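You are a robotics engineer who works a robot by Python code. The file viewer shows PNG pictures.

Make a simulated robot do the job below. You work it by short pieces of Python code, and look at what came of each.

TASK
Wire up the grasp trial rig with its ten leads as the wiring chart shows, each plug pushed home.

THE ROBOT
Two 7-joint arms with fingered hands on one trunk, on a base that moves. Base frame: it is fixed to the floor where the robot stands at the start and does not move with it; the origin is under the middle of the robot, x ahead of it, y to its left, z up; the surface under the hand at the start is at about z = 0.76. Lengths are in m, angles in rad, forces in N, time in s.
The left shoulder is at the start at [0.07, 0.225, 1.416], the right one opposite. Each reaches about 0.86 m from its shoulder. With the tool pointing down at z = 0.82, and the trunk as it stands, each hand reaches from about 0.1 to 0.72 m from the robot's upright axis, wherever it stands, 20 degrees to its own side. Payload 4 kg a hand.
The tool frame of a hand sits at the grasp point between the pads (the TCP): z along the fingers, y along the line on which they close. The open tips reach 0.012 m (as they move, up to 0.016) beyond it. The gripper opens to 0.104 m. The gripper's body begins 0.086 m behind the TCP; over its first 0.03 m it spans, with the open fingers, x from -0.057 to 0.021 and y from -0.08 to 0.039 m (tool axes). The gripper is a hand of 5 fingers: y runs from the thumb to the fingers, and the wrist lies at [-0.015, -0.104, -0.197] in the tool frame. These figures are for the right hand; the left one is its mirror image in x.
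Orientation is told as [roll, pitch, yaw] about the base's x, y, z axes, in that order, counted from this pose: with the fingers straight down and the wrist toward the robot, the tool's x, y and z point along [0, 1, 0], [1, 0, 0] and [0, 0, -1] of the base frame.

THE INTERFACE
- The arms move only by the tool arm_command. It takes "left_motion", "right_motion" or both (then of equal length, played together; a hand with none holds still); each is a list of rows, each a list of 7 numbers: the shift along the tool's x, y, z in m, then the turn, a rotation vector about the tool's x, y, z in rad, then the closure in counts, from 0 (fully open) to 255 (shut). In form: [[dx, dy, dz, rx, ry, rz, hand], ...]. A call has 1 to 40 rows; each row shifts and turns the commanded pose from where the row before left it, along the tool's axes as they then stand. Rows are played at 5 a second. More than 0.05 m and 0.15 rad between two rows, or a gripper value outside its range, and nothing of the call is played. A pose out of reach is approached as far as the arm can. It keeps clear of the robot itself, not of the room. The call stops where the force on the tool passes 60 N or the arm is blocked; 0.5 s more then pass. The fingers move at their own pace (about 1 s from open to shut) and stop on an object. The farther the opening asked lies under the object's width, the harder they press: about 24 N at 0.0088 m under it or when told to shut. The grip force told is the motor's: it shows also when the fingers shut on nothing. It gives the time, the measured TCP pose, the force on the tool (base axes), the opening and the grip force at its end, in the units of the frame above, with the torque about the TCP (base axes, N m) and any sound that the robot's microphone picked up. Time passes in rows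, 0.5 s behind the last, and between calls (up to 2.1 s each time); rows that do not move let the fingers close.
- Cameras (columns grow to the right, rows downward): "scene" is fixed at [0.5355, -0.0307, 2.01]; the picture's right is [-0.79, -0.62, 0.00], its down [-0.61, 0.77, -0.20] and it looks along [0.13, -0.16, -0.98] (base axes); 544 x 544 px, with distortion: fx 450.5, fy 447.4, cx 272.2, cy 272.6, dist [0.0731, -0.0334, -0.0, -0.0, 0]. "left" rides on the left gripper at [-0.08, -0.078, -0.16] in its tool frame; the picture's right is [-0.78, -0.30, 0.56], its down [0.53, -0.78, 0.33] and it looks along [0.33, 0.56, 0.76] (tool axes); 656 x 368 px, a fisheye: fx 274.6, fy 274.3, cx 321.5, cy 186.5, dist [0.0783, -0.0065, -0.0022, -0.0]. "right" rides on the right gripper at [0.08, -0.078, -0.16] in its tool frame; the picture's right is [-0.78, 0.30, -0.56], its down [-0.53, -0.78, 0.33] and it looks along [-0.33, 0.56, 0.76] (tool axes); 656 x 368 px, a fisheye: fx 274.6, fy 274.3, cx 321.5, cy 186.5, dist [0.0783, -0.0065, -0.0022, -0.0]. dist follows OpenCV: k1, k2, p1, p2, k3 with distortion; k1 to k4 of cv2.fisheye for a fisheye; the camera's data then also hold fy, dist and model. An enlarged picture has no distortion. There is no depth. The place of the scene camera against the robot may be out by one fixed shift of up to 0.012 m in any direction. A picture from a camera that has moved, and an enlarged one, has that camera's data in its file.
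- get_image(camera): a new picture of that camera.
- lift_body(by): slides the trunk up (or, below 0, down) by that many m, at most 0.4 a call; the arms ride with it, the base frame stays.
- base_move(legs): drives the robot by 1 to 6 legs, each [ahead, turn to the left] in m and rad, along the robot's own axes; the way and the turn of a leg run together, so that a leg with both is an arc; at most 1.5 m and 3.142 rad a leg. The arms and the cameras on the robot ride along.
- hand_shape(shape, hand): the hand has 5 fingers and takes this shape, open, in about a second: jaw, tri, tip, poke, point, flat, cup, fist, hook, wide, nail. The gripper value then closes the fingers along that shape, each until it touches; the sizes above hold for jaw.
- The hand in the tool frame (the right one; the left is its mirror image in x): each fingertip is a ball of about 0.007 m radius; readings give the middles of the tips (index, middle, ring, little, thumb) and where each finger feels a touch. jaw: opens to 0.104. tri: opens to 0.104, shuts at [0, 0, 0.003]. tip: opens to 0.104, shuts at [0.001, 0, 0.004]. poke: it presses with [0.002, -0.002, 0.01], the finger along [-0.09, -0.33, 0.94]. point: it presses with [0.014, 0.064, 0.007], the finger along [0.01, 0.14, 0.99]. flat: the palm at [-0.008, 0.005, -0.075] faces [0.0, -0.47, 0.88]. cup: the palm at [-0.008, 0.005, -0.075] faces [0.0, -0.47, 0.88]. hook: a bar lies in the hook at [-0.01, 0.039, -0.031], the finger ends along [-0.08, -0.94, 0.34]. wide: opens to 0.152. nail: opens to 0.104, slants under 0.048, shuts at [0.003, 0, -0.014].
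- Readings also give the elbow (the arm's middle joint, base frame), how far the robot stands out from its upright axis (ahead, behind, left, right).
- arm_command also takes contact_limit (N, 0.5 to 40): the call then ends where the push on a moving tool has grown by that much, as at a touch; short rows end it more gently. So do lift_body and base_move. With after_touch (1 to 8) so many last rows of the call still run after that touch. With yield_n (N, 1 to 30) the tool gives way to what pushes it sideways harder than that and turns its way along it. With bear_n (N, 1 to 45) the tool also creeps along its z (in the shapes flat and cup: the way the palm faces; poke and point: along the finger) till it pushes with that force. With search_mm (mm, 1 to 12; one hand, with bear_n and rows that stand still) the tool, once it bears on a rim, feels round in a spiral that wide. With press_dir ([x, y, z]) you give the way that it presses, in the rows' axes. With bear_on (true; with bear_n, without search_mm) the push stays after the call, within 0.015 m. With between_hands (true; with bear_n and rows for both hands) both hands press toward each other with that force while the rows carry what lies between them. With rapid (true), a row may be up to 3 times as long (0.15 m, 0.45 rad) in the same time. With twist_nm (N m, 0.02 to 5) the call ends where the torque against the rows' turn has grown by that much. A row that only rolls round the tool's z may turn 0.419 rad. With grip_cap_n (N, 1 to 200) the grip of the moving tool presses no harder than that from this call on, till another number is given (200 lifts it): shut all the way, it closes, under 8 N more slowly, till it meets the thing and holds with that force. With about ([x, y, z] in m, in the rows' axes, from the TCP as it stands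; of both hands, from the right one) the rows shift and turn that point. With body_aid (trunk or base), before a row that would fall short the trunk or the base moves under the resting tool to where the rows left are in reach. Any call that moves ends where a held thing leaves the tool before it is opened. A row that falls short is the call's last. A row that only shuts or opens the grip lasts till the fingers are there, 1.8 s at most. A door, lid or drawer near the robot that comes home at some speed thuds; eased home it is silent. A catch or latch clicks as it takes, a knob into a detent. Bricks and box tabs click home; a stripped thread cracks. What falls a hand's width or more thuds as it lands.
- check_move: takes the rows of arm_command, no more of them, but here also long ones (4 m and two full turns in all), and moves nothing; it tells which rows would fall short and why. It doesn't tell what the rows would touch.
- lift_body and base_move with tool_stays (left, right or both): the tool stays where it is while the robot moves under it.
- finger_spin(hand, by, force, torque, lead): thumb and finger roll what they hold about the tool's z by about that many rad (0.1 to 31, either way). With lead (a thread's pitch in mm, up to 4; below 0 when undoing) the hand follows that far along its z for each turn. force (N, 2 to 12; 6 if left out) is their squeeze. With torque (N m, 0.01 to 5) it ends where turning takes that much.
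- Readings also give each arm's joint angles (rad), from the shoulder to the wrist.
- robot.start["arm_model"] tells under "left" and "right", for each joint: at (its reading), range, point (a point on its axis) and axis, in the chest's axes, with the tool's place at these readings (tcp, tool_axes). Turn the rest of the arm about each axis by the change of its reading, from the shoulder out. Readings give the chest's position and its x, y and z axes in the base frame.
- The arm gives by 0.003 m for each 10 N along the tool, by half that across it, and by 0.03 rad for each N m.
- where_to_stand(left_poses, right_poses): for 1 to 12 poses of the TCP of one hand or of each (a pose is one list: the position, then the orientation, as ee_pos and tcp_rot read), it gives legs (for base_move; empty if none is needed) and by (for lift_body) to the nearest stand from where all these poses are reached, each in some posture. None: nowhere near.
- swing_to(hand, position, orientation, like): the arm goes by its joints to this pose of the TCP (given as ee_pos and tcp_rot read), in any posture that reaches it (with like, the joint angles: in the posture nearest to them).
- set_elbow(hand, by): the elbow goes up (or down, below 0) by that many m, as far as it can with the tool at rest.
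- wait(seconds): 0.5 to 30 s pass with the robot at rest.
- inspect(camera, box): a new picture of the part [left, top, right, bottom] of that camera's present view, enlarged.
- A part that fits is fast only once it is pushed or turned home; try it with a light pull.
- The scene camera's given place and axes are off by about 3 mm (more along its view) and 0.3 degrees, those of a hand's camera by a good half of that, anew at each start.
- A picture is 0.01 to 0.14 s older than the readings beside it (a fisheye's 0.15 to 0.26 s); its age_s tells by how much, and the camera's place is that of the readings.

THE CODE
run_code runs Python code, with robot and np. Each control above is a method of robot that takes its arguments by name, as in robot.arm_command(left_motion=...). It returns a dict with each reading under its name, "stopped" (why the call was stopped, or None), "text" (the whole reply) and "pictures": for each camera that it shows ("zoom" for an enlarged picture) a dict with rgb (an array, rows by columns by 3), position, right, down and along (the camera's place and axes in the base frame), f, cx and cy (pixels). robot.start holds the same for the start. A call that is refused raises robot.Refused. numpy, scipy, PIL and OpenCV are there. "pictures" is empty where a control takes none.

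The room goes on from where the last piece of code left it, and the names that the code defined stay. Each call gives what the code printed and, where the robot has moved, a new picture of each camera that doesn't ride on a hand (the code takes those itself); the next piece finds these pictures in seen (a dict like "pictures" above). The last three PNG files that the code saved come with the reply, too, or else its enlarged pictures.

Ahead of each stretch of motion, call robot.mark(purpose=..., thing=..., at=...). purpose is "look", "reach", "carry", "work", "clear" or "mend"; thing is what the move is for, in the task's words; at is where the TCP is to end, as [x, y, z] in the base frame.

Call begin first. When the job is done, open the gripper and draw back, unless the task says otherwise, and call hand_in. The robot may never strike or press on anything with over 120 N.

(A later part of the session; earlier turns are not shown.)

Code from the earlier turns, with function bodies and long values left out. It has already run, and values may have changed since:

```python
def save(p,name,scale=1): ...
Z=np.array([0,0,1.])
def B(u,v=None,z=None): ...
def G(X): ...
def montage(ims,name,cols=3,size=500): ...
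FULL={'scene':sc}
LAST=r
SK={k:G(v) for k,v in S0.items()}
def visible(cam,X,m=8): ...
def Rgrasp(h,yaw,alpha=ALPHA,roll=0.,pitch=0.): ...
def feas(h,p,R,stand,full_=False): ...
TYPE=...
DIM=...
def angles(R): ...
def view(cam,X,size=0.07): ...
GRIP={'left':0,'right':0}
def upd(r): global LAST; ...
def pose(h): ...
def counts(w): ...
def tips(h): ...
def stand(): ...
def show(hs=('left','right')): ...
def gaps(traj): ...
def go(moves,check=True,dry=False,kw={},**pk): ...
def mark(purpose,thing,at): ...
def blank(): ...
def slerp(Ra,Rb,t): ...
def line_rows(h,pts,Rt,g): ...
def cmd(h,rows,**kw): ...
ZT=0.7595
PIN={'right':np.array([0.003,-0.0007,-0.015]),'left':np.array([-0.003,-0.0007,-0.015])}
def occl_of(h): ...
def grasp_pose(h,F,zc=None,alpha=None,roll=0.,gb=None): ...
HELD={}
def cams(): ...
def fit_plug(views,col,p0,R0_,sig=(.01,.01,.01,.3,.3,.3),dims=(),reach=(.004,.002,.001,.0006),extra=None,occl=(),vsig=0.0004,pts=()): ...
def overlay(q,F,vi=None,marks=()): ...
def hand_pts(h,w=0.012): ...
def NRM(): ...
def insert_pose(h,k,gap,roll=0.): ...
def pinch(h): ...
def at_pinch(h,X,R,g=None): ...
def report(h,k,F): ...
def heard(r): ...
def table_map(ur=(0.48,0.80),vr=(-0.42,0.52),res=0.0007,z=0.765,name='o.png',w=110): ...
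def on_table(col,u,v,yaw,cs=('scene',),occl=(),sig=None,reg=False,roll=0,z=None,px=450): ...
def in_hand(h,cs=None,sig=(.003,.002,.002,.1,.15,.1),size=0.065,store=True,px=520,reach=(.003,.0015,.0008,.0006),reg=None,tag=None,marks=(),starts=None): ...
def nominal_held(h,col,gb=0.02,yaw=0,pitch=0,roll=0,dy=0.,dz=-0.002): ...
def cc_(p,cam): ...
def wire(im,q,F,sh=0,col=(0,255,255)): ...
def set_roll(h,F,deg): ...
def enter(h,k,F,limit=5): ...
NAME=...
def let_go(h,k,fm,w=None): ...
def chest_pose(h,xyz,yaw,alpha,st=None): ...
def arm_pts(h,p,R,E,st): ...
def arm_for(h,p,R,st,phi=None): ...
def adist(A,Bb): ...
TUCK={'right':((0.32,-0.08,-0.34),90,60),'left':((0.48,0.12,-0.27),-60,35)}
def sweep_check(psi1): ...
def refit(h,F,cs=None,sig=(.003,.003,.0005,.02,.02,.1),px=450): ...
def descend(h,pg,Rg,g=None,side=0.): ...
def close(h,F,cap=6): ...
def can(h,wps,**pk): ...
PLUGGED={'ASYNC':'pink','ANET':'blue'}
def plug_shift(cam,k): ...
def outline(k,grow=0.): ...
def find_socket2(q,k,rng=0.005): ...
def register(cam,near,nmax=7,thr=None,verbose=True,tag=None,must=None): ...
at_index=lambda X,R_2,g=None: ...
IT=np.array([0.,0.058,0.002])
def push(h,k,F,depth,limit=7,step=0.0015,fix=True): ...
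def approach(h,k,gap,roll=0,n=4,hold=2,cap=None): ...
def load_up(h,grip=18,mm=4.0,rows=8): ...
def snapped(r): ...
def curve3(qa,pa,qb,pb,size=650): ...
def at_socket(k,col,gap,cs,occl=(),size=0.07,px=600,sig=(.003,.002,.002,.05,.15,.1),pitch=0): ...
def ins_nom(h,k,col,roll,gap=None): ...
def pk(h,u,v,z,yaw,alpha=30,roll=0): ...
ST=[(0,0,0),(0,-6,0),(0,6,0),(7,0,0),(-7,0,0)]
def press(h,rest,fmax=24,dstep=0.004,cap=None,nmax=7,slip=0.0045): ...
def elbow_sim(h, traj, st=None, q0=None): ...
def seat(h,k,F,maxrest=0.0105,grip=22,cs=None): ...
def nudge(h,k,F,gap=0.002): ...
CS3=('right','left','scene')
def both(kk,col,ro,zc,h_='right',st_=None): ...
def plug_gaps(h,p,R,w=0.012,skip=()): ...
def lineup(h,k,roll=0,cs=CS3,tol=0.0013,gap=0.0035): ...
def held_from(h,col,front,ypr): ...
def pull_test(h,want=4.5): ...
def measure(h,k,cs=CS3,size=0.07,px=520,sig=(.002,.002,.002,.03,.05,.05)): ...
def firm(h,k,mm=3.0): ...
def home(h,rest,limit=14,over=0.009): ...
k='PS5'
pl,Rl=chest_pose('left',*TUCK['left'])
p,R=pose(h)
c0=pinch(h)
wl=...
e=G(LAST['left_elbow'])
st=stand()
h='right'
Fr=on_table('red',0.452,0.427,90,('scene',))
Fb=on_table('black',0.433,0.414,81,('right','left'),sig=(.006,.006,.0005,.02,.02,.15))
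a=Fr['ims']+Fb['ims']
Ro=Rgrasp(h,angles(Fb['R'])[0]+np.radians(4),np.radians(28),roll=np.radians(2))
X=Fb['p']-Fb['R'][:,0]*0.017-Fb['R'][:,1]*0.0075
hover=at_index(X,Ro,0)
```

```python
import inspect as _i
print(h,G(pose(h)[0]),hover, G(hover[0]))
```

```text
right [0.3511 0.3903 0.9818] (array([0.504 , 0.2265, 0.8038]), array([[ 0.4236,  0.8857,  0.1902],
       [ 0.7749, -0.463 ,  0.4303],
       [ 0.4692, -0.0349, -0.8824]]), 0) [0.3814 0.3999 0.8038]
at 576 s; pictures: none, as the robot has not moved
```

```python
mark('reach','black lead, free plug',hover[0])
r=go({h:[(hover[0]+B(-0.008,0,0.07),slerp(pose(h)[1],Ro,0.92),0),hover]},step=0.03,turn=0.125,rad=0.04,hold=2)
print(r['stopped'],G(pose(h)[0]),[G(t) for t in tips(h)])
cams()
Fb=on_table('black',0.4345,0.4134,81,('right',),occl=occl_of(h))
Fr2=on_table('red',0.4523,0.4258,90.6,('right',),occl=occl_of(h))
montage(Fb['ims']+Fr2['ims'],'m.png',2,600)
```

```text
rows 15 | every row is in reach
right fingertips at the last pose, as now bent (base frame): [[0.521, 0.213, 0.816], [0.488, 0.201, 0.841], [0.477, 0.186, 0.841], [0.47, 0.175, 0.842], [0.483, 0.232, 0.818]] | {}
None [0.3815 0.3993 0.804 ] [array([0.4379, 0.3957, 0.7997]), array([0.3762, 0.3703, 0.8421]), array([0.3715, 0.3521, 0.8422]), array([0.3695, 0.3394, 0.8422]), array([0.3226, 0.4054, 0.8045])]
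black [0.4352 0.4156 0.7654] yaw,pitch,roll [79.9  0.4 -0. ] [144] 0.28
red [0.4543 0.4269 0.7653] yaw,pitch,roll [90.7  0.1  0. ] [97] 0.23
at 580 s; pictures: scene, m.png
```

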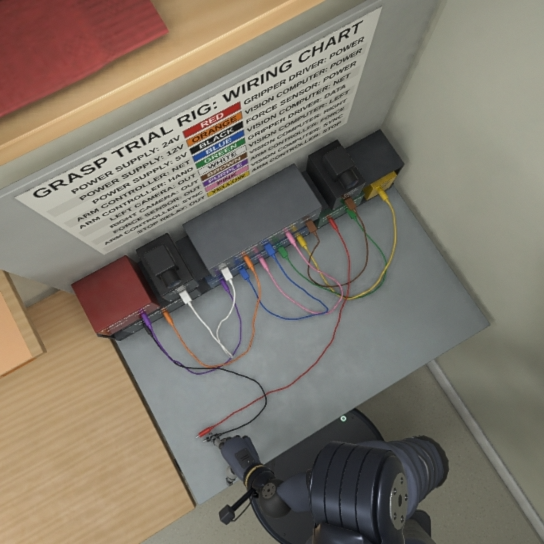

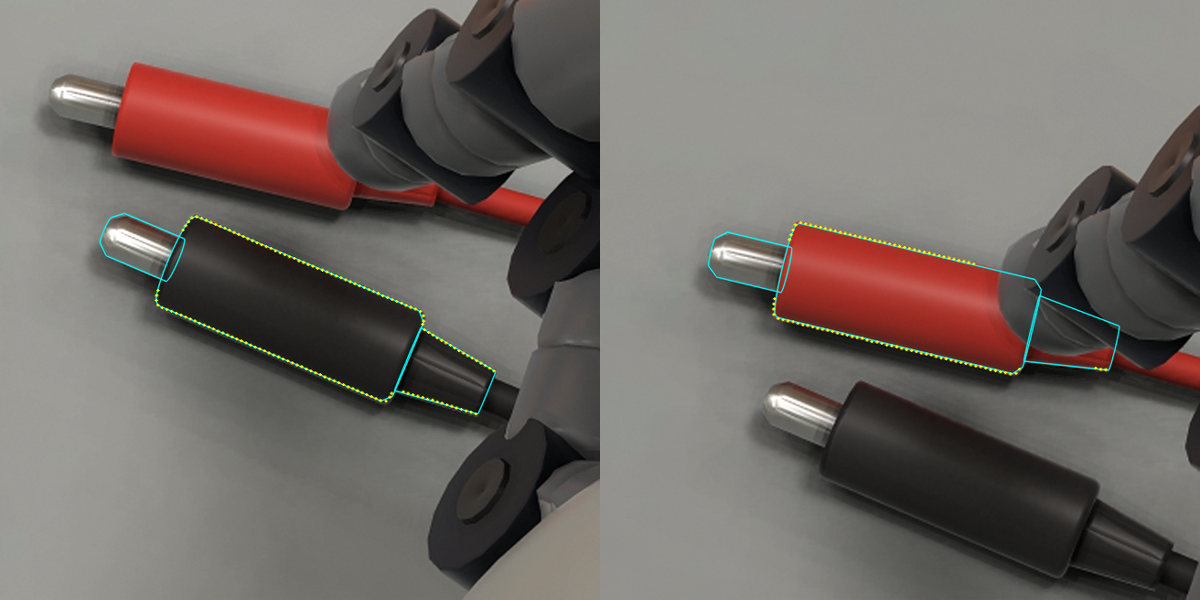

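```python
print(DIM[TYPE['black']],TYPE['black'],TYPE['red'])
F=Fb;yaw=angles(F['R'])[0];perp=B(np.sin(yaw),-np.cos(yaw),0)
pg,Rg=grasp_pose(h,F,gb=0.022,alpha=np.radians(31),zc=ZT+0.0085);pg=pg-perp*0.003
mark('reach','black lead, free plug',pg)
r=go({h:[(pg+[0,0,0.026],Rg,counts(0.0205))]},step=0.012,turn=0.06,hold=3)
F=refit(h,F,sig=(.005,.005,.0005,.02,.02,.1))
T=tips(h)[[0,4]];print([G(t) for t in T],[(round((t-F['p'])@perp*1000,1),round((t-F['p'])@F['R'][:,0]*1000,1)) for t in T])
```

```text
{'L': 0.03, 'w': 0.0115, 'h': 0.0115, 'rl': 0.01, 'r1': 0.004, 'r2': 0.0027, 'pl': 0.009, 'pw': 0.0055, 'ph': 0.0055} barrel barrel
rows 10 | every row is in reach
right fingertips at the last pose, as now bent (base frame): [[0.598, 0.178, 0.777], [0.528, 0.183, 0.815], [0.516, 0.169, 0.814], [0.508, 0.159, 0.814], [0.5, 0.24, 0.777]] | {('right', 'table'): (0.0275, 6, 1)}
black [0.4348 0.4147 0.7655] yaw,pitch,roll [80.1  0.9  0. ] [111] 0.45
[array([0.4465, 0.3913, 0.7923]), array([0.4114, 0.396 , 0.7936])] [(np.float64(15.6), np.float64(-20.6)), (np.float64(-19.7), np.float64(-22.0))]
at 582 s; pictures: scene, m.png
```

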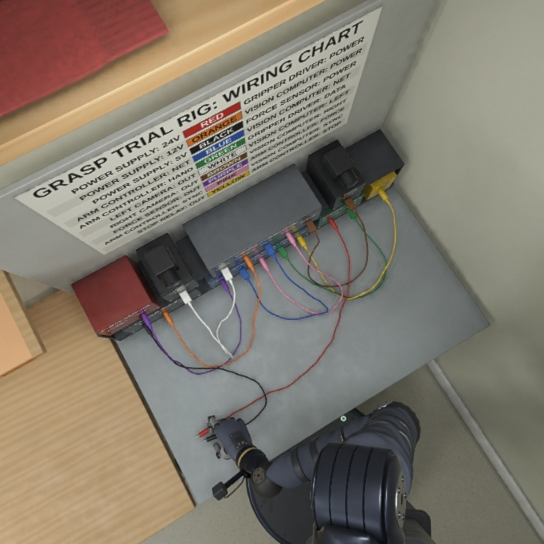

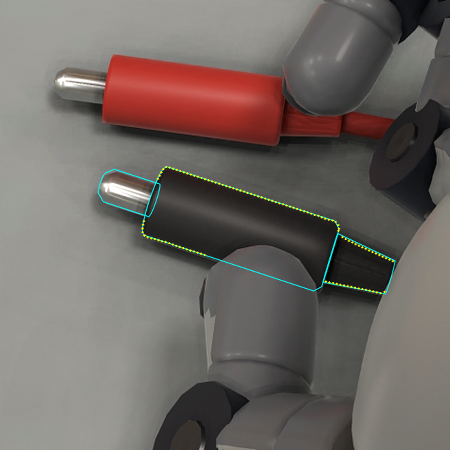

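```python
pg2=pg-perp*0.0021-F['R'][:,0]*0.0008;pg2[2]=pg[2]
hgt=descend(h,pg2,Rg)
if hgt<0.0115:
    ok=close(h,F,6);print(ok)
    cams()
    montage([overlay(view(c,F['p']-F['R'][:,0]*0.015,0.08)[1],None) for c in CS3 if visible(c,F['p'],10)],'m.png',3,480)
else:
    cams();montage([overlay(view(c,F['p']-F['R'][:,0]*0.015,0.08)[1],None) for c in CS3 if visible(c,F['p'],10)],'m.png',3,480)
```

```text
down: tips above table [12.5 14.2] F [-0.2 -0.4  2.5] True [[0.0007, 0.027, -0.008], None, None, None, None]
at 584 s; pictures: scene, m.png
```

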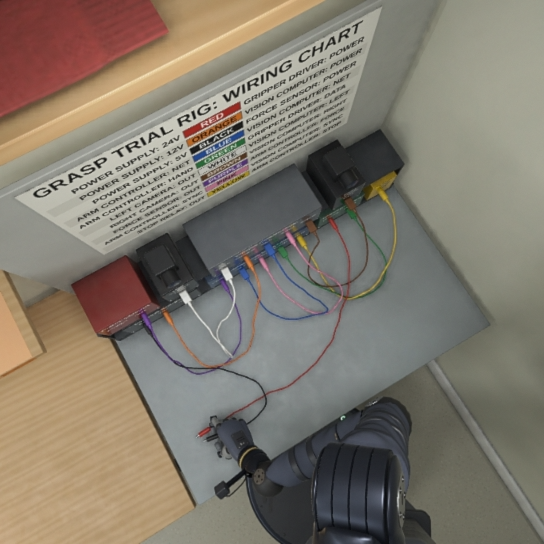

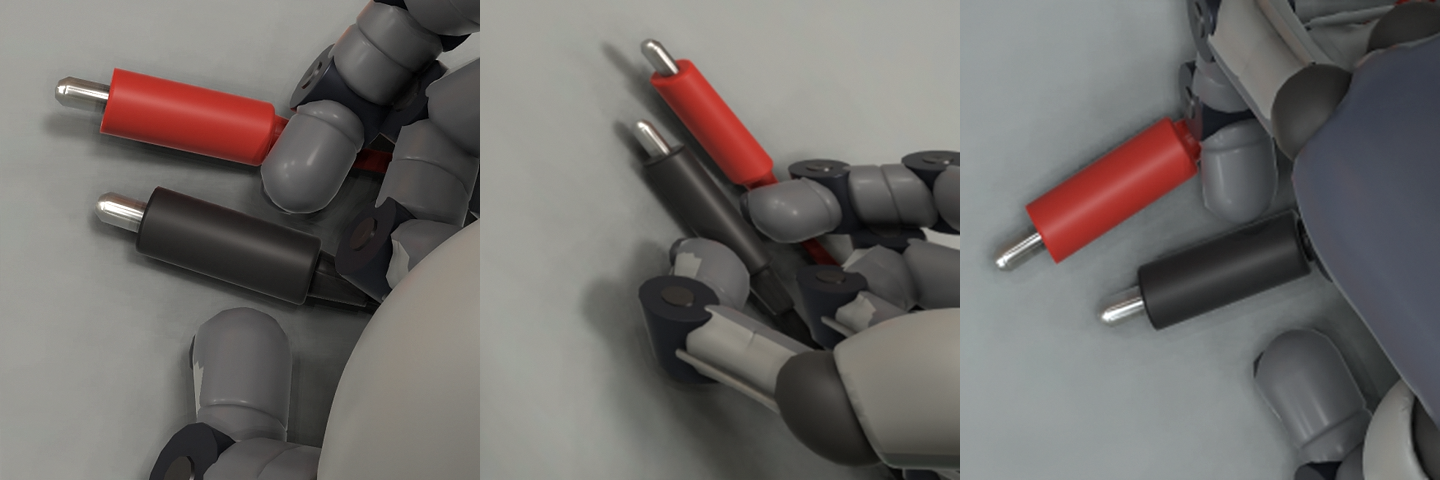

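```python
p,R=pose(h)
pts=[p-perp*a+Z*b for a,b in[(0.0005,0.0012),(0.003,0.0012),(0.006,0.0002),(0.009,-0.0013),(0.012,-0.0026),(0.014,-0.0036),(0.014,-0.0048),(0.014,-0.006),(0.014,-0.0072)]]
mark('reach','black lead, free plug',pts[-2])
r=cmd(h,line_rows(h,pts,Rg,GRIP[h]),contact_limit=2.5)
T=tips(h)[[0,4]];print(r['stopped'],((T[:,2]-ZT)*1000).round(1),G(r[h+'_force']).round(1),r.get(h+'_touch'),(pose(h)[0]-p)@perp)
cams();montage([overlay(view(c,F['p']-F['R'][:,0]*0.015,0.09)[1],None) for c in CS3 if visible(c,F['p'],10)],'m.png',3,480)
```

```text
stopped in row 7 (right hand): the force on the tool changed by as much as was asked; the commanded pose now lies on the row's line, as far along as the tool got [11.2 13.2] [0.5 0.1 0.5] None -0.01103571801038928
at 586 s; pictures: scene, m.png
```

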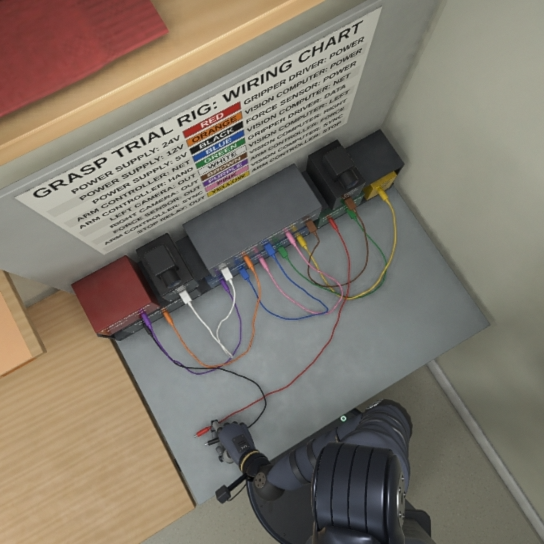

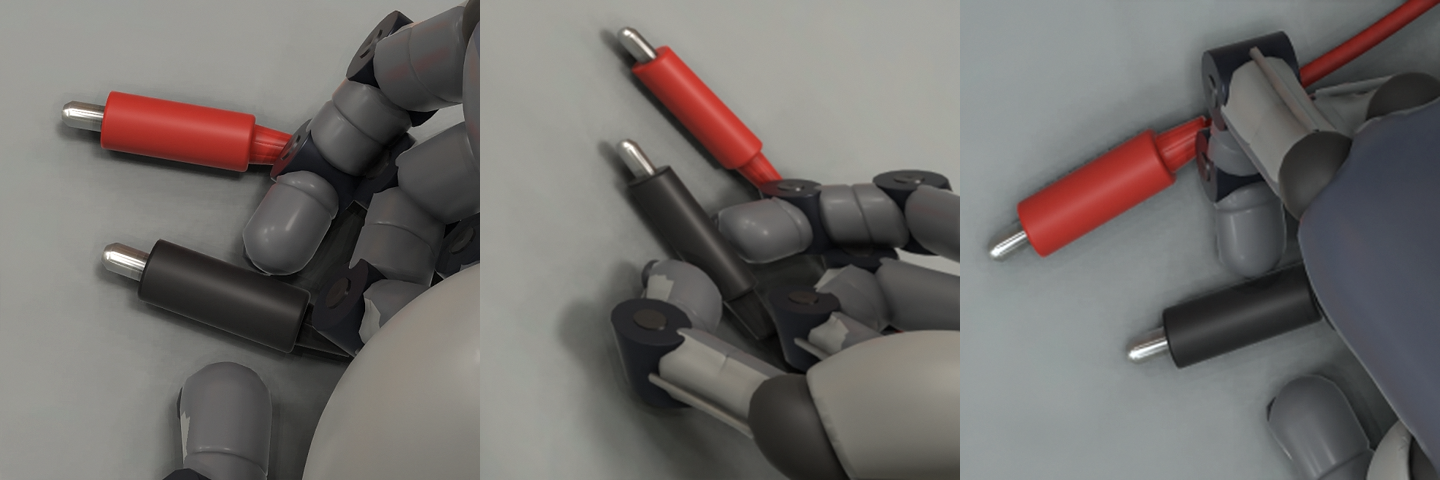

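```python
Fb=on_table('black',0.4235,0.4155,82,CS3,occl=occl_of(h),sig=(.005,.005,.001,.05,.02,.15))
Fr2=on_table('red',0.4543,0.4269,92,CS3,occl=occl_of(h),sig=(.005,.005,.002,.1,.02,.15))
montage(Fb['ims']+Fr2['ims'],'m.png',3,420)
T=tips(h);print([G(t) for t in T]);yaw=angles(Fb['R'])[0];perp=B(np.sin(yaw),-np.cos(yaw),0)
print([(round((t-Fb['p'])@perp*1000,1),round((t-Fb['p'])@Fb['R'][:,0]*1000,1)) for t in T[[0,4]]])
```

```text
black [0.4238 0.4153 0.7657] yaw,pitch,roll [78.1 -0.2  0.5] [112, 41, 85] 0.36
red [0.4562 0.4302 0.7664] yaw,pitch,roll [89.   0.   0.5] [126, 146, 131] 0.2
[array([0.4314, 0.3933, 0.7707]), array([0.4065, 0.3707, 0.7943]), array([0.4003, 0.3529, 0.7934]), array([0.3972, 0.3405, 0.7928]), array([0.3964, 0.3986, 0.7727])]
[(np.float64(11.9), np.float64(-19.9)), (np.float64(-23.4), np.float64(-22.0))]
at 586 s; pictures: m.png
```

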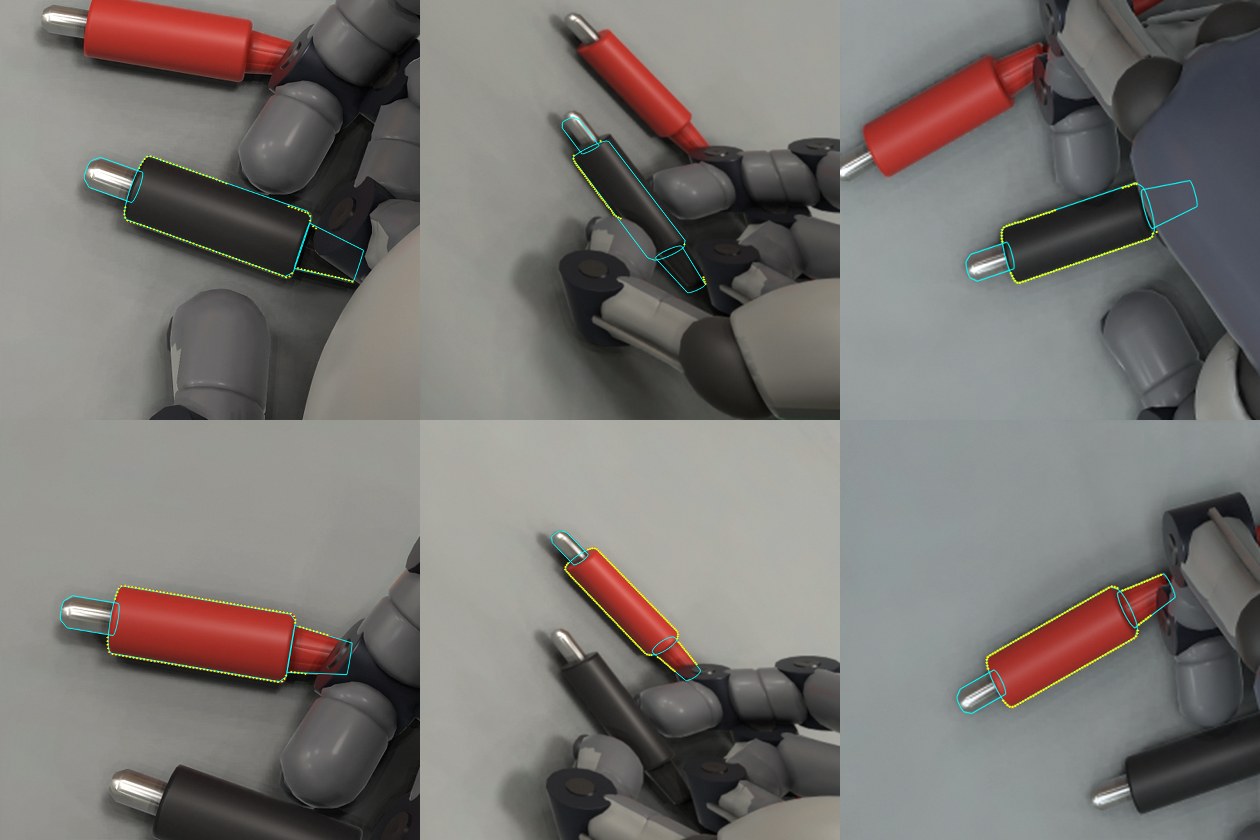

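```python
F=Fb;p,R=pose(h)
pts=[p+perp*a+Z*b for a,b in[(0.002,0),(0.003,-0.0012),(0.003,-0.0024),(0.003,-0.0036),(0.003,-0.0048),(0.003,-0.006)]]
r=cmd(h,line_rows(h,pts,Rg,GRIP[h]),contact_limit=2.5)
T=tips(h)[[0,4]];print(r['stopped'],((T[:,2]-ZT)*1000).round(1),G(r[h+'_force']).round(1),r.get(h+'_touch'),(pose(h)[0]-p)@perp)
hgt=(T[:,2]-ZT).mean()
if hgt<0.0112:
    ok=close(h,F,6);print(ok)
    F=in_hand(h,cs=CS3,sig=(.003,.003,.002,.1,.1,.1),starts=ST)
else:
    cams();montage([overlay(view(c,F['p']-F['R'][:,0]*0.015,0.09)[1],None) for c in CS3 if visible(c,F['p'],10)],'m.png',3,480)
```

```text
stopped in row 6 (right hand): the force on the tool changed by as much as was asked; the commanded pose now lies on the row's line, as far along as the tool got [8.2 8.7] [0.1 0.1 1.5] [None, None, None, None, [-0.001, -0.0197, -0.0076]] 0.002467818373130962
closed: sep 22.1 gf 3.3 [[0.0042, 0.0093, -0.0137], [0.0035, -0.0128, -0.0162]] [[0.0019, 0.005, -0.0129], None, None, None, [0.0018, -0.0089, -0.0132]]
True
in hand: front rel. pinch [20.4  1.5  0.3] yaw,pitch,roll [ 2.3  5.3 -1.5] [103, 57, 64] 0.41 sd [0.24 0.29 0.48] [5.5 0.5 0.2]
at 589 s; pictures: scene, m.png
```

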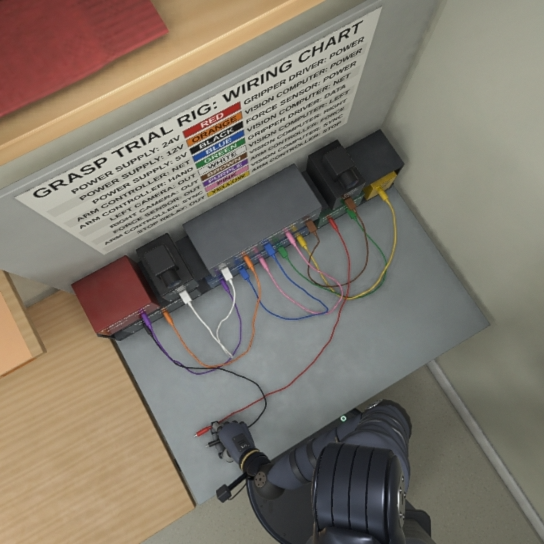

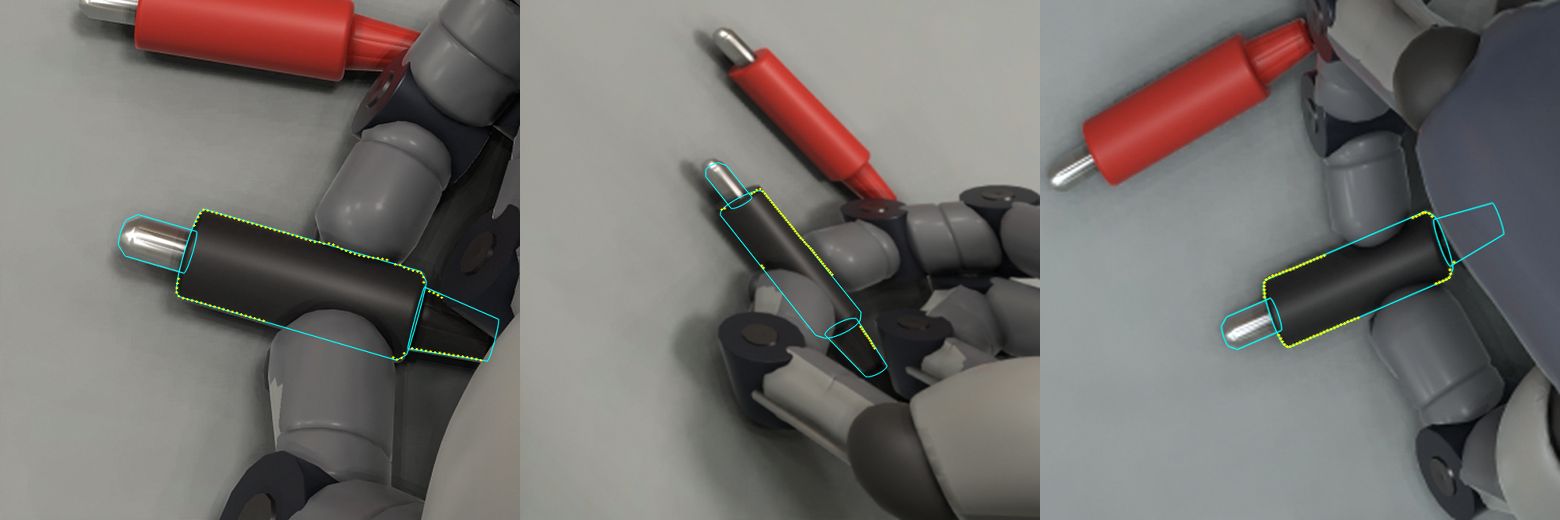

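```python
cams();table_map((0.30,0.80),(0.0,0.52))
k='FPOW';roll=-0.19
print(SK[k],NAME[k])
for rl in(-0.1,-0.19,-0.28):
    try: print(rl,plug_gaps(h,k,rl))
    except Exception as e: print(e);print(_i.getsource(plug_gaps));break
```

```text
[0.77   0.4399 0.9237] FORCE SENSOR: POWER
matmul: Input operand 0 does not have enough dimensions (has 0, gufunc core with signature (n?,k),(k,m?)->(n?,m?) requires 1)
at 589 s; pictures: o.png
```

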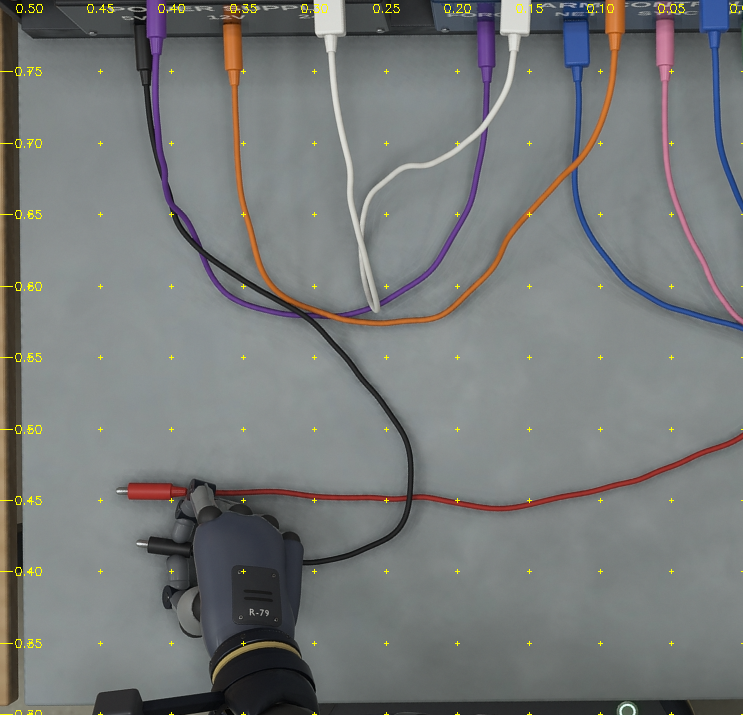

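```python
H0=dict(HELD[h])
nominal_held(h,'black',0.0225,0,6,0,dy=-0.0005,dz=-0.0015)
for rl in(-0.1,-0.19,-0.28):
    for gp in(0.012,-0.009):
        pi_,Ri=insert_pose(h,k,gp,rl);print(rl,gp,plug_gaps(h,pi_,Ri),gaps({h:[(pi_,Ri)]}) if True else '')
```

```text
Traceback (most recent call last):
  File "code215", line 5, in <module>
    pi_,Ri=insert_pose(h,k,gp,rl);print(rl,gp,plug_gaps(h,pi_,Ri),gaps({h:[(pi_,Ri)]}) if True else '')
                                                                  ~~~~^^^^^^^^^^^^^^^^
  File "code19", line 61, in gaps
    for i,(p,R,g) in enumerate(T):
          ^^^^^^^
ValueError: not enough values to unpack (expected 3, got 2)
at 589 s; pictures: none, as the robot has not moved
```

```python
for rl in(-0.1,-0.19,-0.28):
    for gp in(0.012,-0.009):
        pi_,Ri=insert_pose(h,k,gp,rl);print(rl,gp,plug_gaps(h,pi_,Ri),gaps({h:[(pi_,Ri,255)]}))
roll=-0.19
pi_,Ri=insert_pose(h,k,0.012,roll);p,R=pose(h);c0=p+R@PIN[h];print(G(c0),G(pi_+Ri@PIN[h]))
wps=[at_pinch(h,c0+B(0,0,0.026),R,255),pk(h,0.415,0.415,0.86,68,30,0),pk(h,0.44,0.465,0.915,42,30,-0.05),pk(h,0.52,0.475,0.94,15,28,-0.13),pk(h,0.62,0.452,0.935,2,26,-0.19),(pi_-NRM()*0.03,Ri),(pi_,Ri)]
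rows,traj=go({h:wps},step=0.024,turn=0.10,rad=0.04,hold=2,dry=True)
```

```text
-0.1 0.012 {'FOUT': (0.0185, 23)} {('right', 'shelf'): (0.0228, 0, 20)}
-0.1 -0.009 {'FOUT': (0.0151, 23)} {('right', 'rig'): (0.015, 0, 2), ('right', 'shelf'): (0.0181, 0, 26)}
-0.19 0.012 {} {}
-0.19 -0.009 {'FOUT': (0.0189, 23)} {('right', 'rig'): (0.015, 0, 2), ('right', 'shelf'): (0.0279, 0, 30)}
-0.28 0.012 {} {}
-0.28 -0.009 {} {('right', 'rig'): (0.015, 0, 2)}
[0.417  0.3955 0.7688] [0.7266 0.4402 0.9251]
rows 26 | right hand would fall short: row 14, 15, 16 (row 14: the arm would meet the robot's body; short by 0.022 m and 0.105 rad; another posture of the arm reaches the last pose; with body_aid the robot looks for a place from which the rows are in reach)
right fingertips at the last pose, as now bent (base frame): [[0.837, 0.122, 0.925], [0.816, 0.149, 0.948], [0.801, 0.159, 0.947], [0.79, 0.164, 0.947], [0.843, 0.143, 0.922]] | {('right', 'table'): (0.01, 0, 1)}
at 589 s; pictures: scene
```

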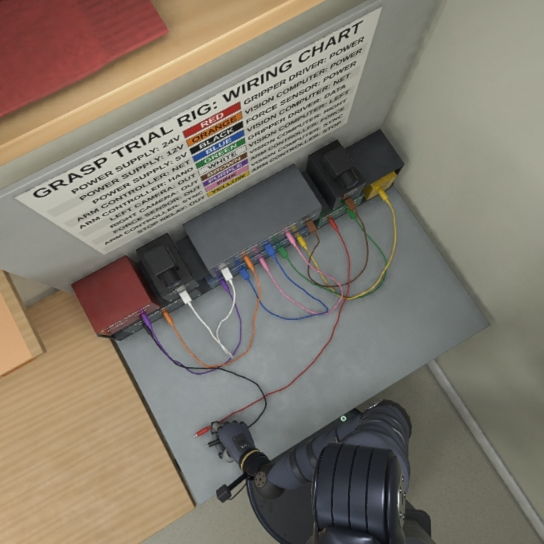

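```python
for W in [[(0.425,0.415,0.86,72,30,0),(0.47,0.455,0.915,50,30,-0.05),(0.55,0.468,0.94,25,28,-0.13),(0.635,0.452,0.935,6,26,-0.19)],
          [(0.43,0.41,0.86,72,30,0),(0.49,0.44,0.915,50,30,-0.05),(0.57,0.455,0.94,25,28,-0.13),(0.645,0.447,0.935,6,26,-0.19)]]:
    wps=[at_pinch(h,c0+B(0,0,0.026),R,255)]+[pk(h,*w) for w in W]+[(pi_-NRM()*0.03,Ri),(pi_,Ri)]
    rows,traj=go({h:wps},step=0.024,turn=0.10,rad=0.04,hold=2,dry=True)
```

```text
rows 24 | every row is in reach
right fingertips at the last pose, as now bent (base frame): [[0.837, 0.122, 0.925], [0.816, 0.15, 0.948], [0.801, 0.159, 0.947], [0.79, 0.164, 0.947], [0.843, 0.143, 0.922]] | {('right', 'table'): (0.01, 0, 1)}
rows 23 | every row is in reach
right fingertips at the last pose, as now bent (base frame): [[0.837, 0.122, 0.925], [0.816, 0.149, 0.949], [0.801, 0.159, 0.947], [0.789, 0.164, 0.947], [0.843, 0.143, 0.922]] | {('right', 'table'): (0.0102, 0, 1)}
at 589 s; pictures: scene
```

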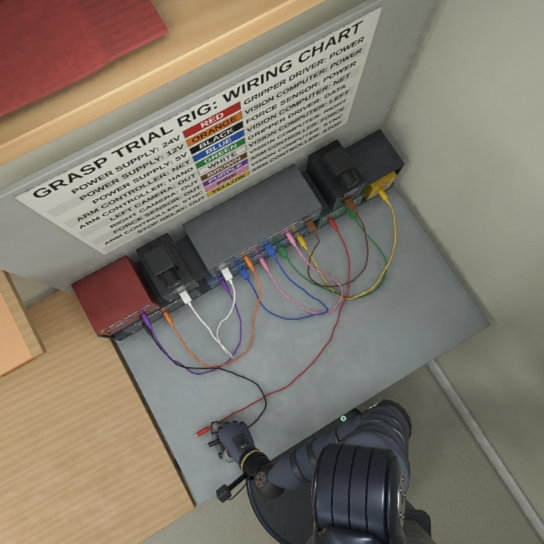

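```python
W=[(0.425,0.415,0.86,72,30,0),(0.47,0.455,0.915,50,30,-0.05),(0.55,0.468,0.94,25,28,-0.13),(0.635,0.452,0.935,6,26,-0.19)]
wps=[at_pinch(h,c0+B(0,0,0.026),R,255)]+[pk(h,*w) for w in W]+[(pi_-NRM()*0.03,Ri),(pi_,Ri)]
mark('carry','black plug to FORCE SENSOR: POWER',pi_)
r=go({h:wps},step=0.024,turn=0.10,rad=0.04,hold=2);print(r['stopped'],G(r[h+'_force']).round(1),r[h+'_grip_force'])
F=in_hand(h,cs=CS3,reg=B(SK[k]),size=0.08,marks=[B(SK[k])],sig=(.003,.003,.002,.1,.1,.1),starts=ST)
if F: report(h,k,F)
```

```text
rows 24 | every row is in reach
right fingertips at the last pose, as now bent (base frame): [[0.837, 0.122, 0.925], [0.816, 0.15, 0.948], [0.801, 0.159, 0.947], [0.79, 0.164, 0.947], [0.843, 0.143, 0.922]] | {('right', 'table'): (0.01, 0, 1)}
None [-0.4  0.2  0.1] 2.9
right 2; left 1; scene 1; in hand: front rel. pinch [23.2  0.7  0.4] yaw,pitch,roll [1.8 7.7 1.2] [104, 2, 62] 0.4 sd [0.3  0.26 0.47] [5.2 0.4 0.2]
tip rel. socket (in,left,up) mm [-11.53   0.23  -3.27] front gap 20.53 yaw,pitch,roll deg [ 1.8  1.3 -9.6]
at 594 s; pictures: scene, m.png
```

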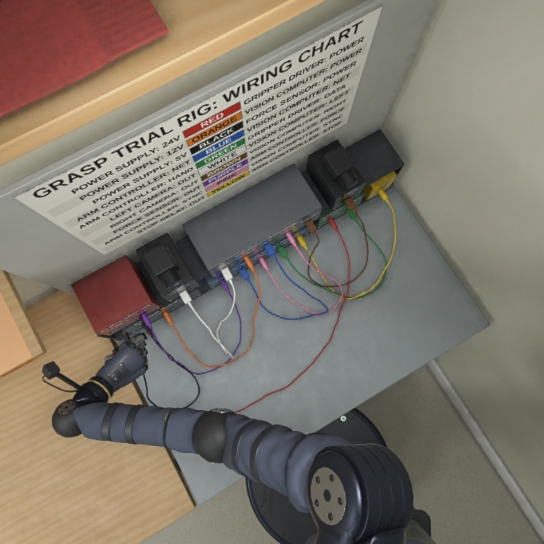

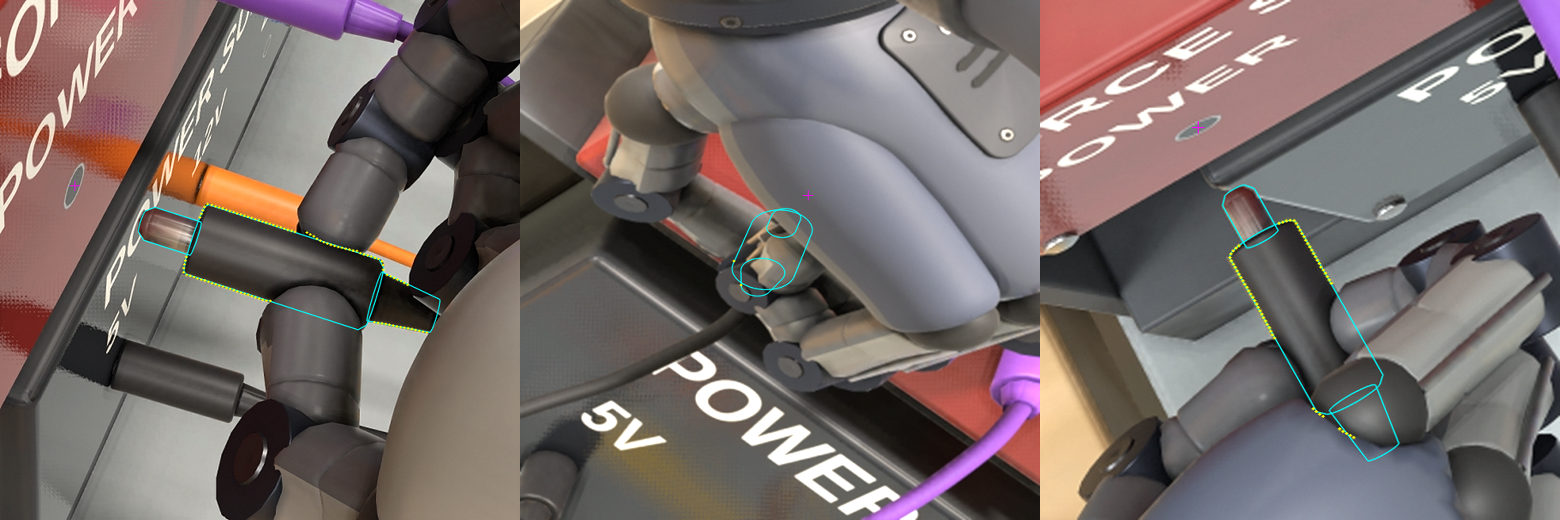

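```python
cs2=(h,'scene')
F,ok=lineup(h,k,roll,cs=cs2,tol=0.0012);print(ok)
```

```text
gaps at home {('right', 'rig'): (0.0156, 0, 1), ('right', 'shelf'): (0.0251, 0, 30)}
right 1; scene 1; in hand: front rel. pinch [22.5  0.6 -0.1] yaw,pitch,roll [1.8 7.9 1.8] [84, 60] 0.37 sd [0.3  0.3  0.57] [3.1 0.3 0.2]
tip rel. socket (in,left,up) mm [-3.22 -0.59  0.9 ] front gap 12.22 yaw,pitch,roll deg [ 0.1  0.1 -8.8]
True
at 596 s; pictures: scene, m.png
```

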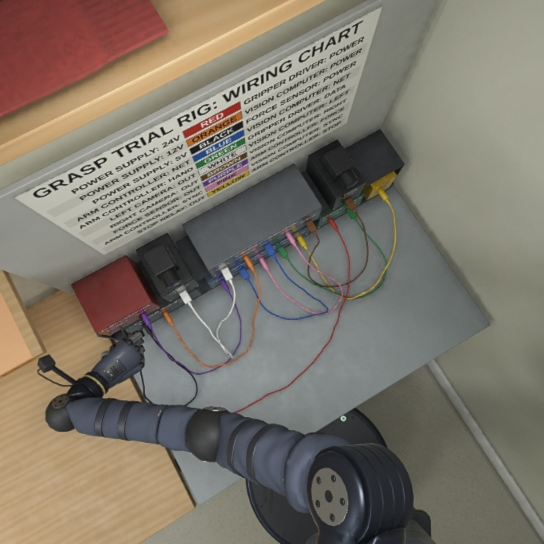

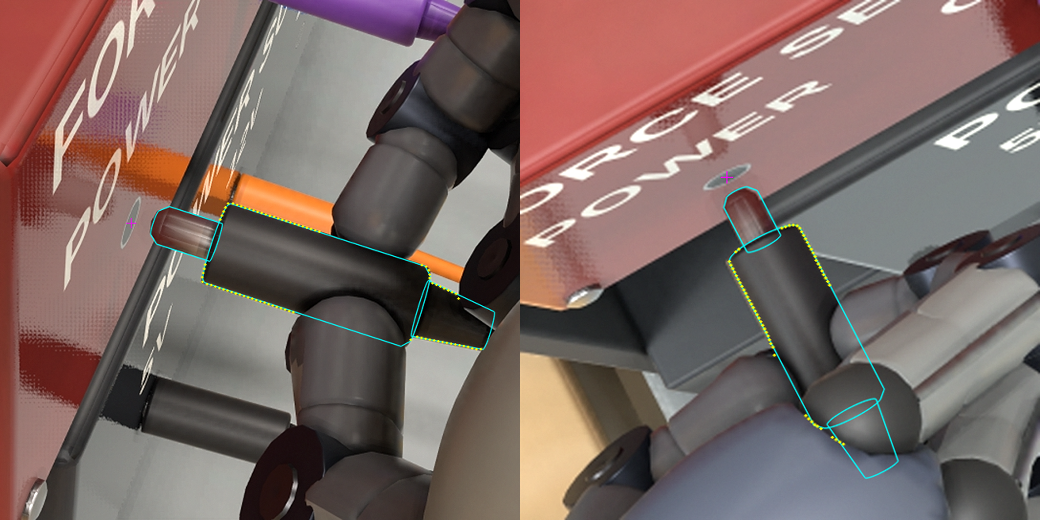

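```python
sn=seat(h,k,F,maxrest=0.0075,grip=18,cs=cs2)
```

```text
moved 9.0 mm; []
front gap now about 3.2 F [-2.7 -0.1 -0.1] False
load: moved 1.3 F [-6.4  1.5 -1.1] gf 18.2 []
home: moved 7.6 of 1.9 F [-12.5  -0.4   0.9] gf 18.7 ['heard: snap'] stopped False
snap True
at 601 s; pictures: scene, m.png
```

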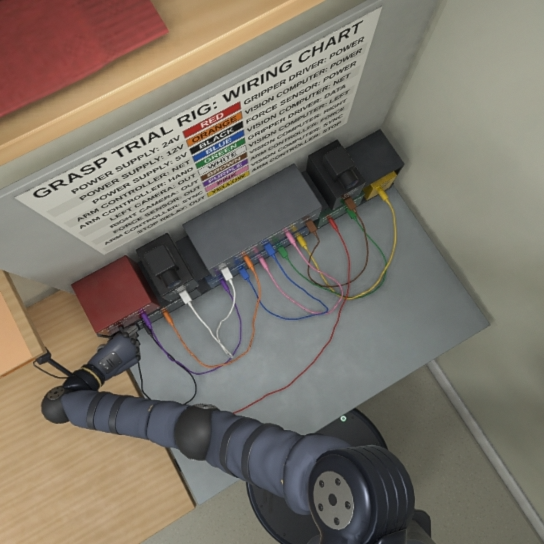

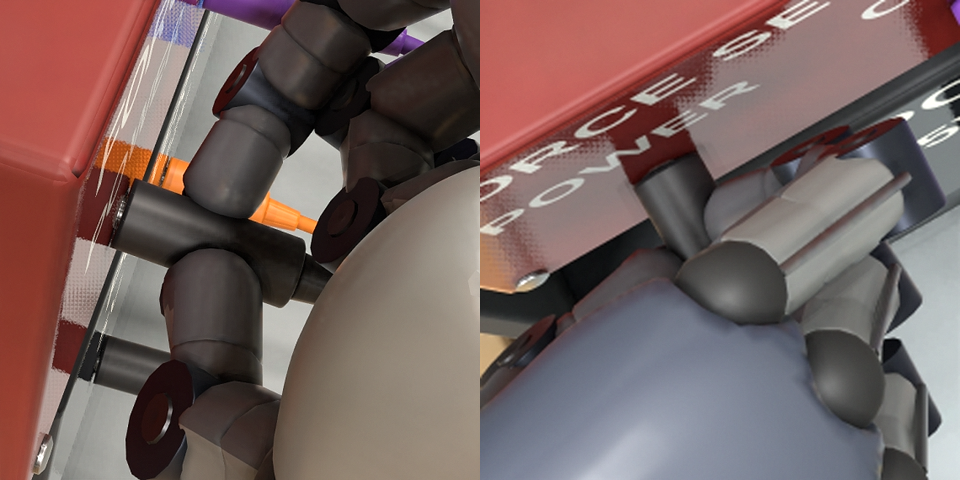

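```python
x=at_socket(k,'black',0.001,cs2,occl_of(h))
print(gaps({h:[(*pose(h),255)]}))
```

```text
scene no sockets
[28, 48] 0.62
tip rel. socket (in,left,up) mm [ 8.56  1.83 -4.16] front gap 0.34 yaw,pitch,roll deg [ 6.7 -5.4  0.2]
{('right', 'rig'): (0.0092, 0, 1), ('right', 'shelf'): (0.0242, 0, 30)}
at 601 s; pictures: m.png
```

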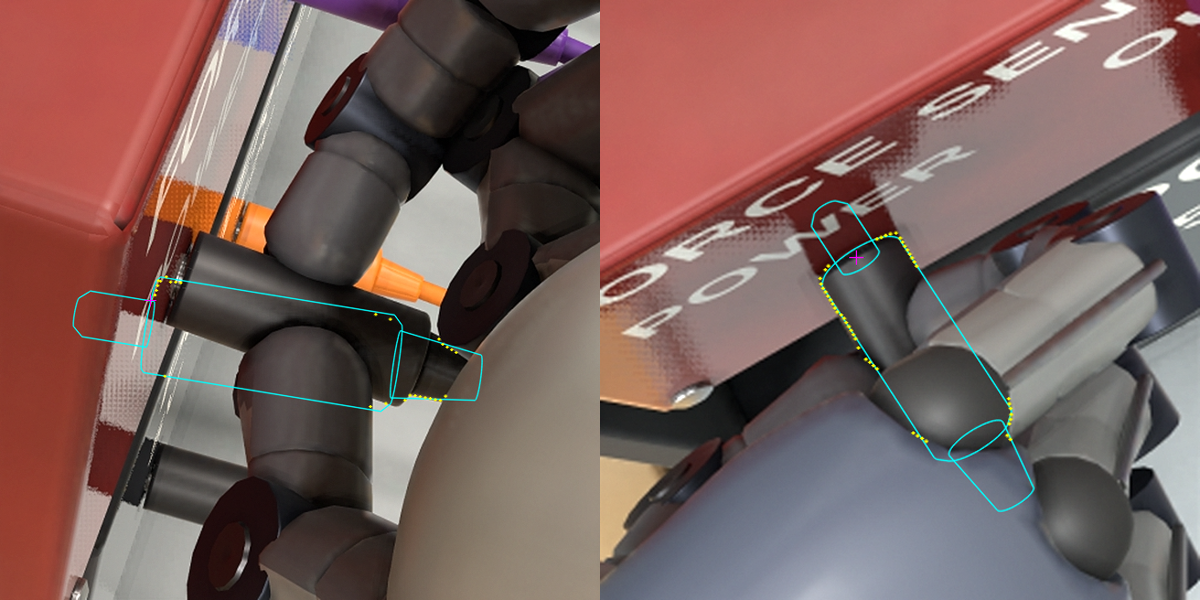

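```python
FULL_=cams()
ims=[]
for kk in('FPOW','PS5','PS12'):
    X=B(SK[kk])-NRM()*0.003+(np.array([0,0,0]))
    ims.append(overlay(view(h,X,0.03)[1],None))
montage(ims,'m.png',3,520)
```

```text
at 601 s; pictures: m.png
```

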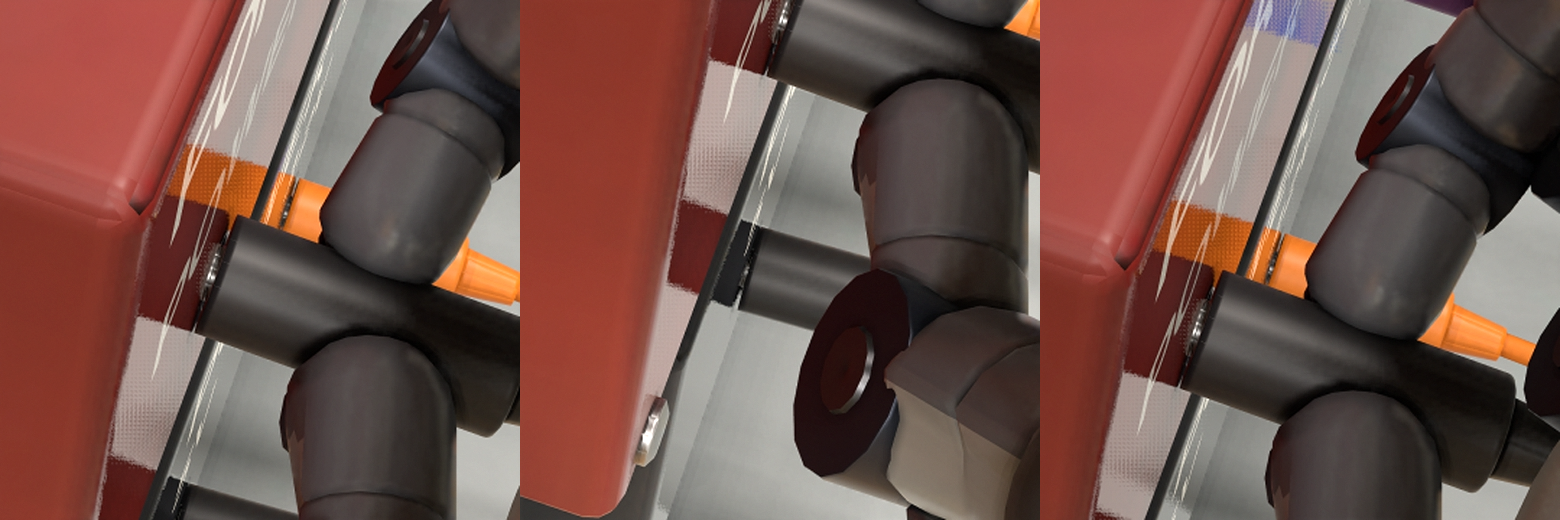

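```python
im0=overlay(view(h,B(SK[k])-NRM()*0.003,0.03)[1],None)
firm(h,k,2.5)
cams();im1=overlay(view(h,B(SK[k])-NRM()*0.003,0.03)[1],None)
montage([im0,im1],'m.png',2,700)
```

```text
firm 2.1 [-16.4  -0.3   1.3] []
at 602 s; pictures: scene, m.png
```

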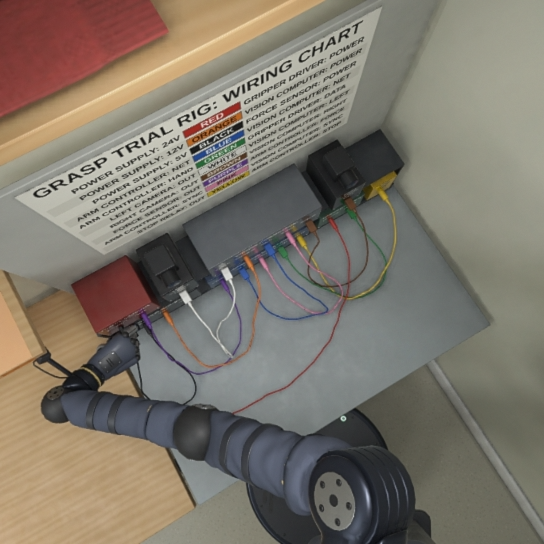

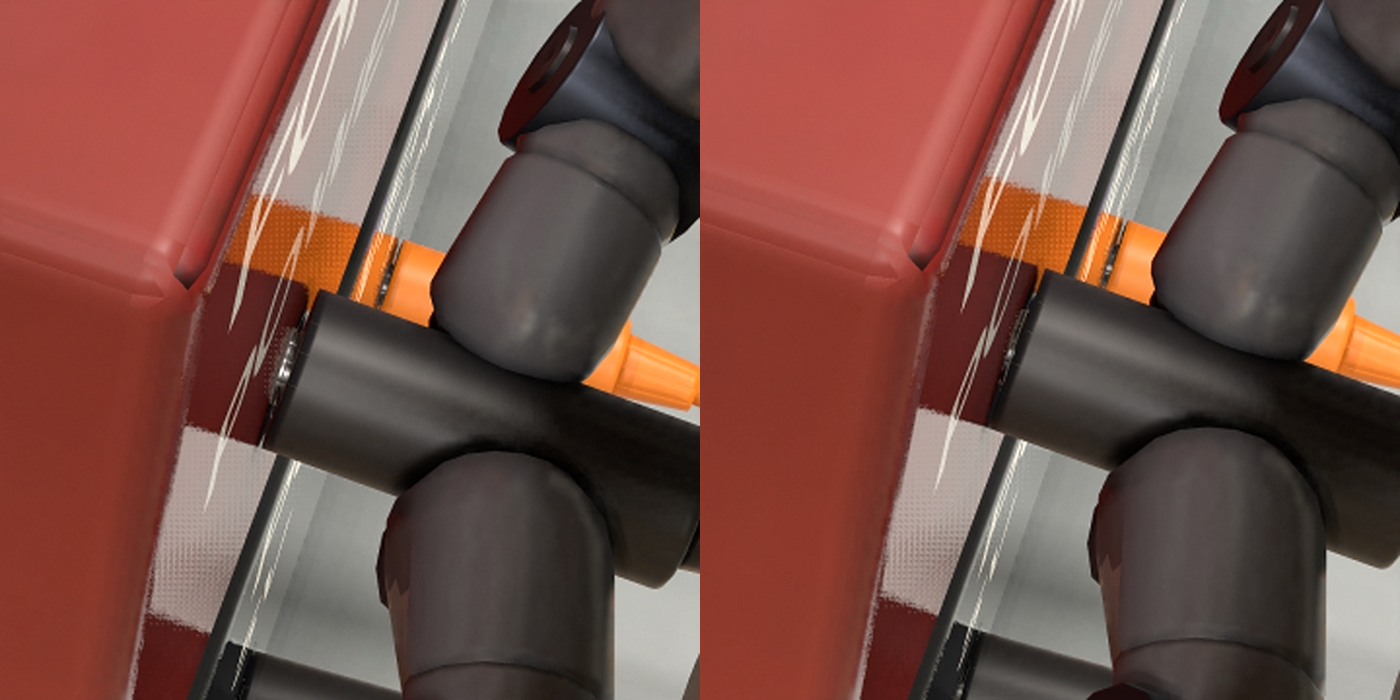

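```python
fm=pull_test(h,4)
cams();im1=overlay(view(h,B(SK[k])-NRM()*0.003,0.03)[1],None)
ims=[im1]
if fm>1.5:
    let_go(h,k,fm);PLUGGED[k]='black'
    cams();ims.append(overlay(view(h,B(SK[k])-NRM()*0.003,0.03)[1],None))
montage(ims,'m.png',2,700)
```

```text
pull 4.4 N; hand back 4.6 mm []
at 604 s; pictures: scene, m.png
```

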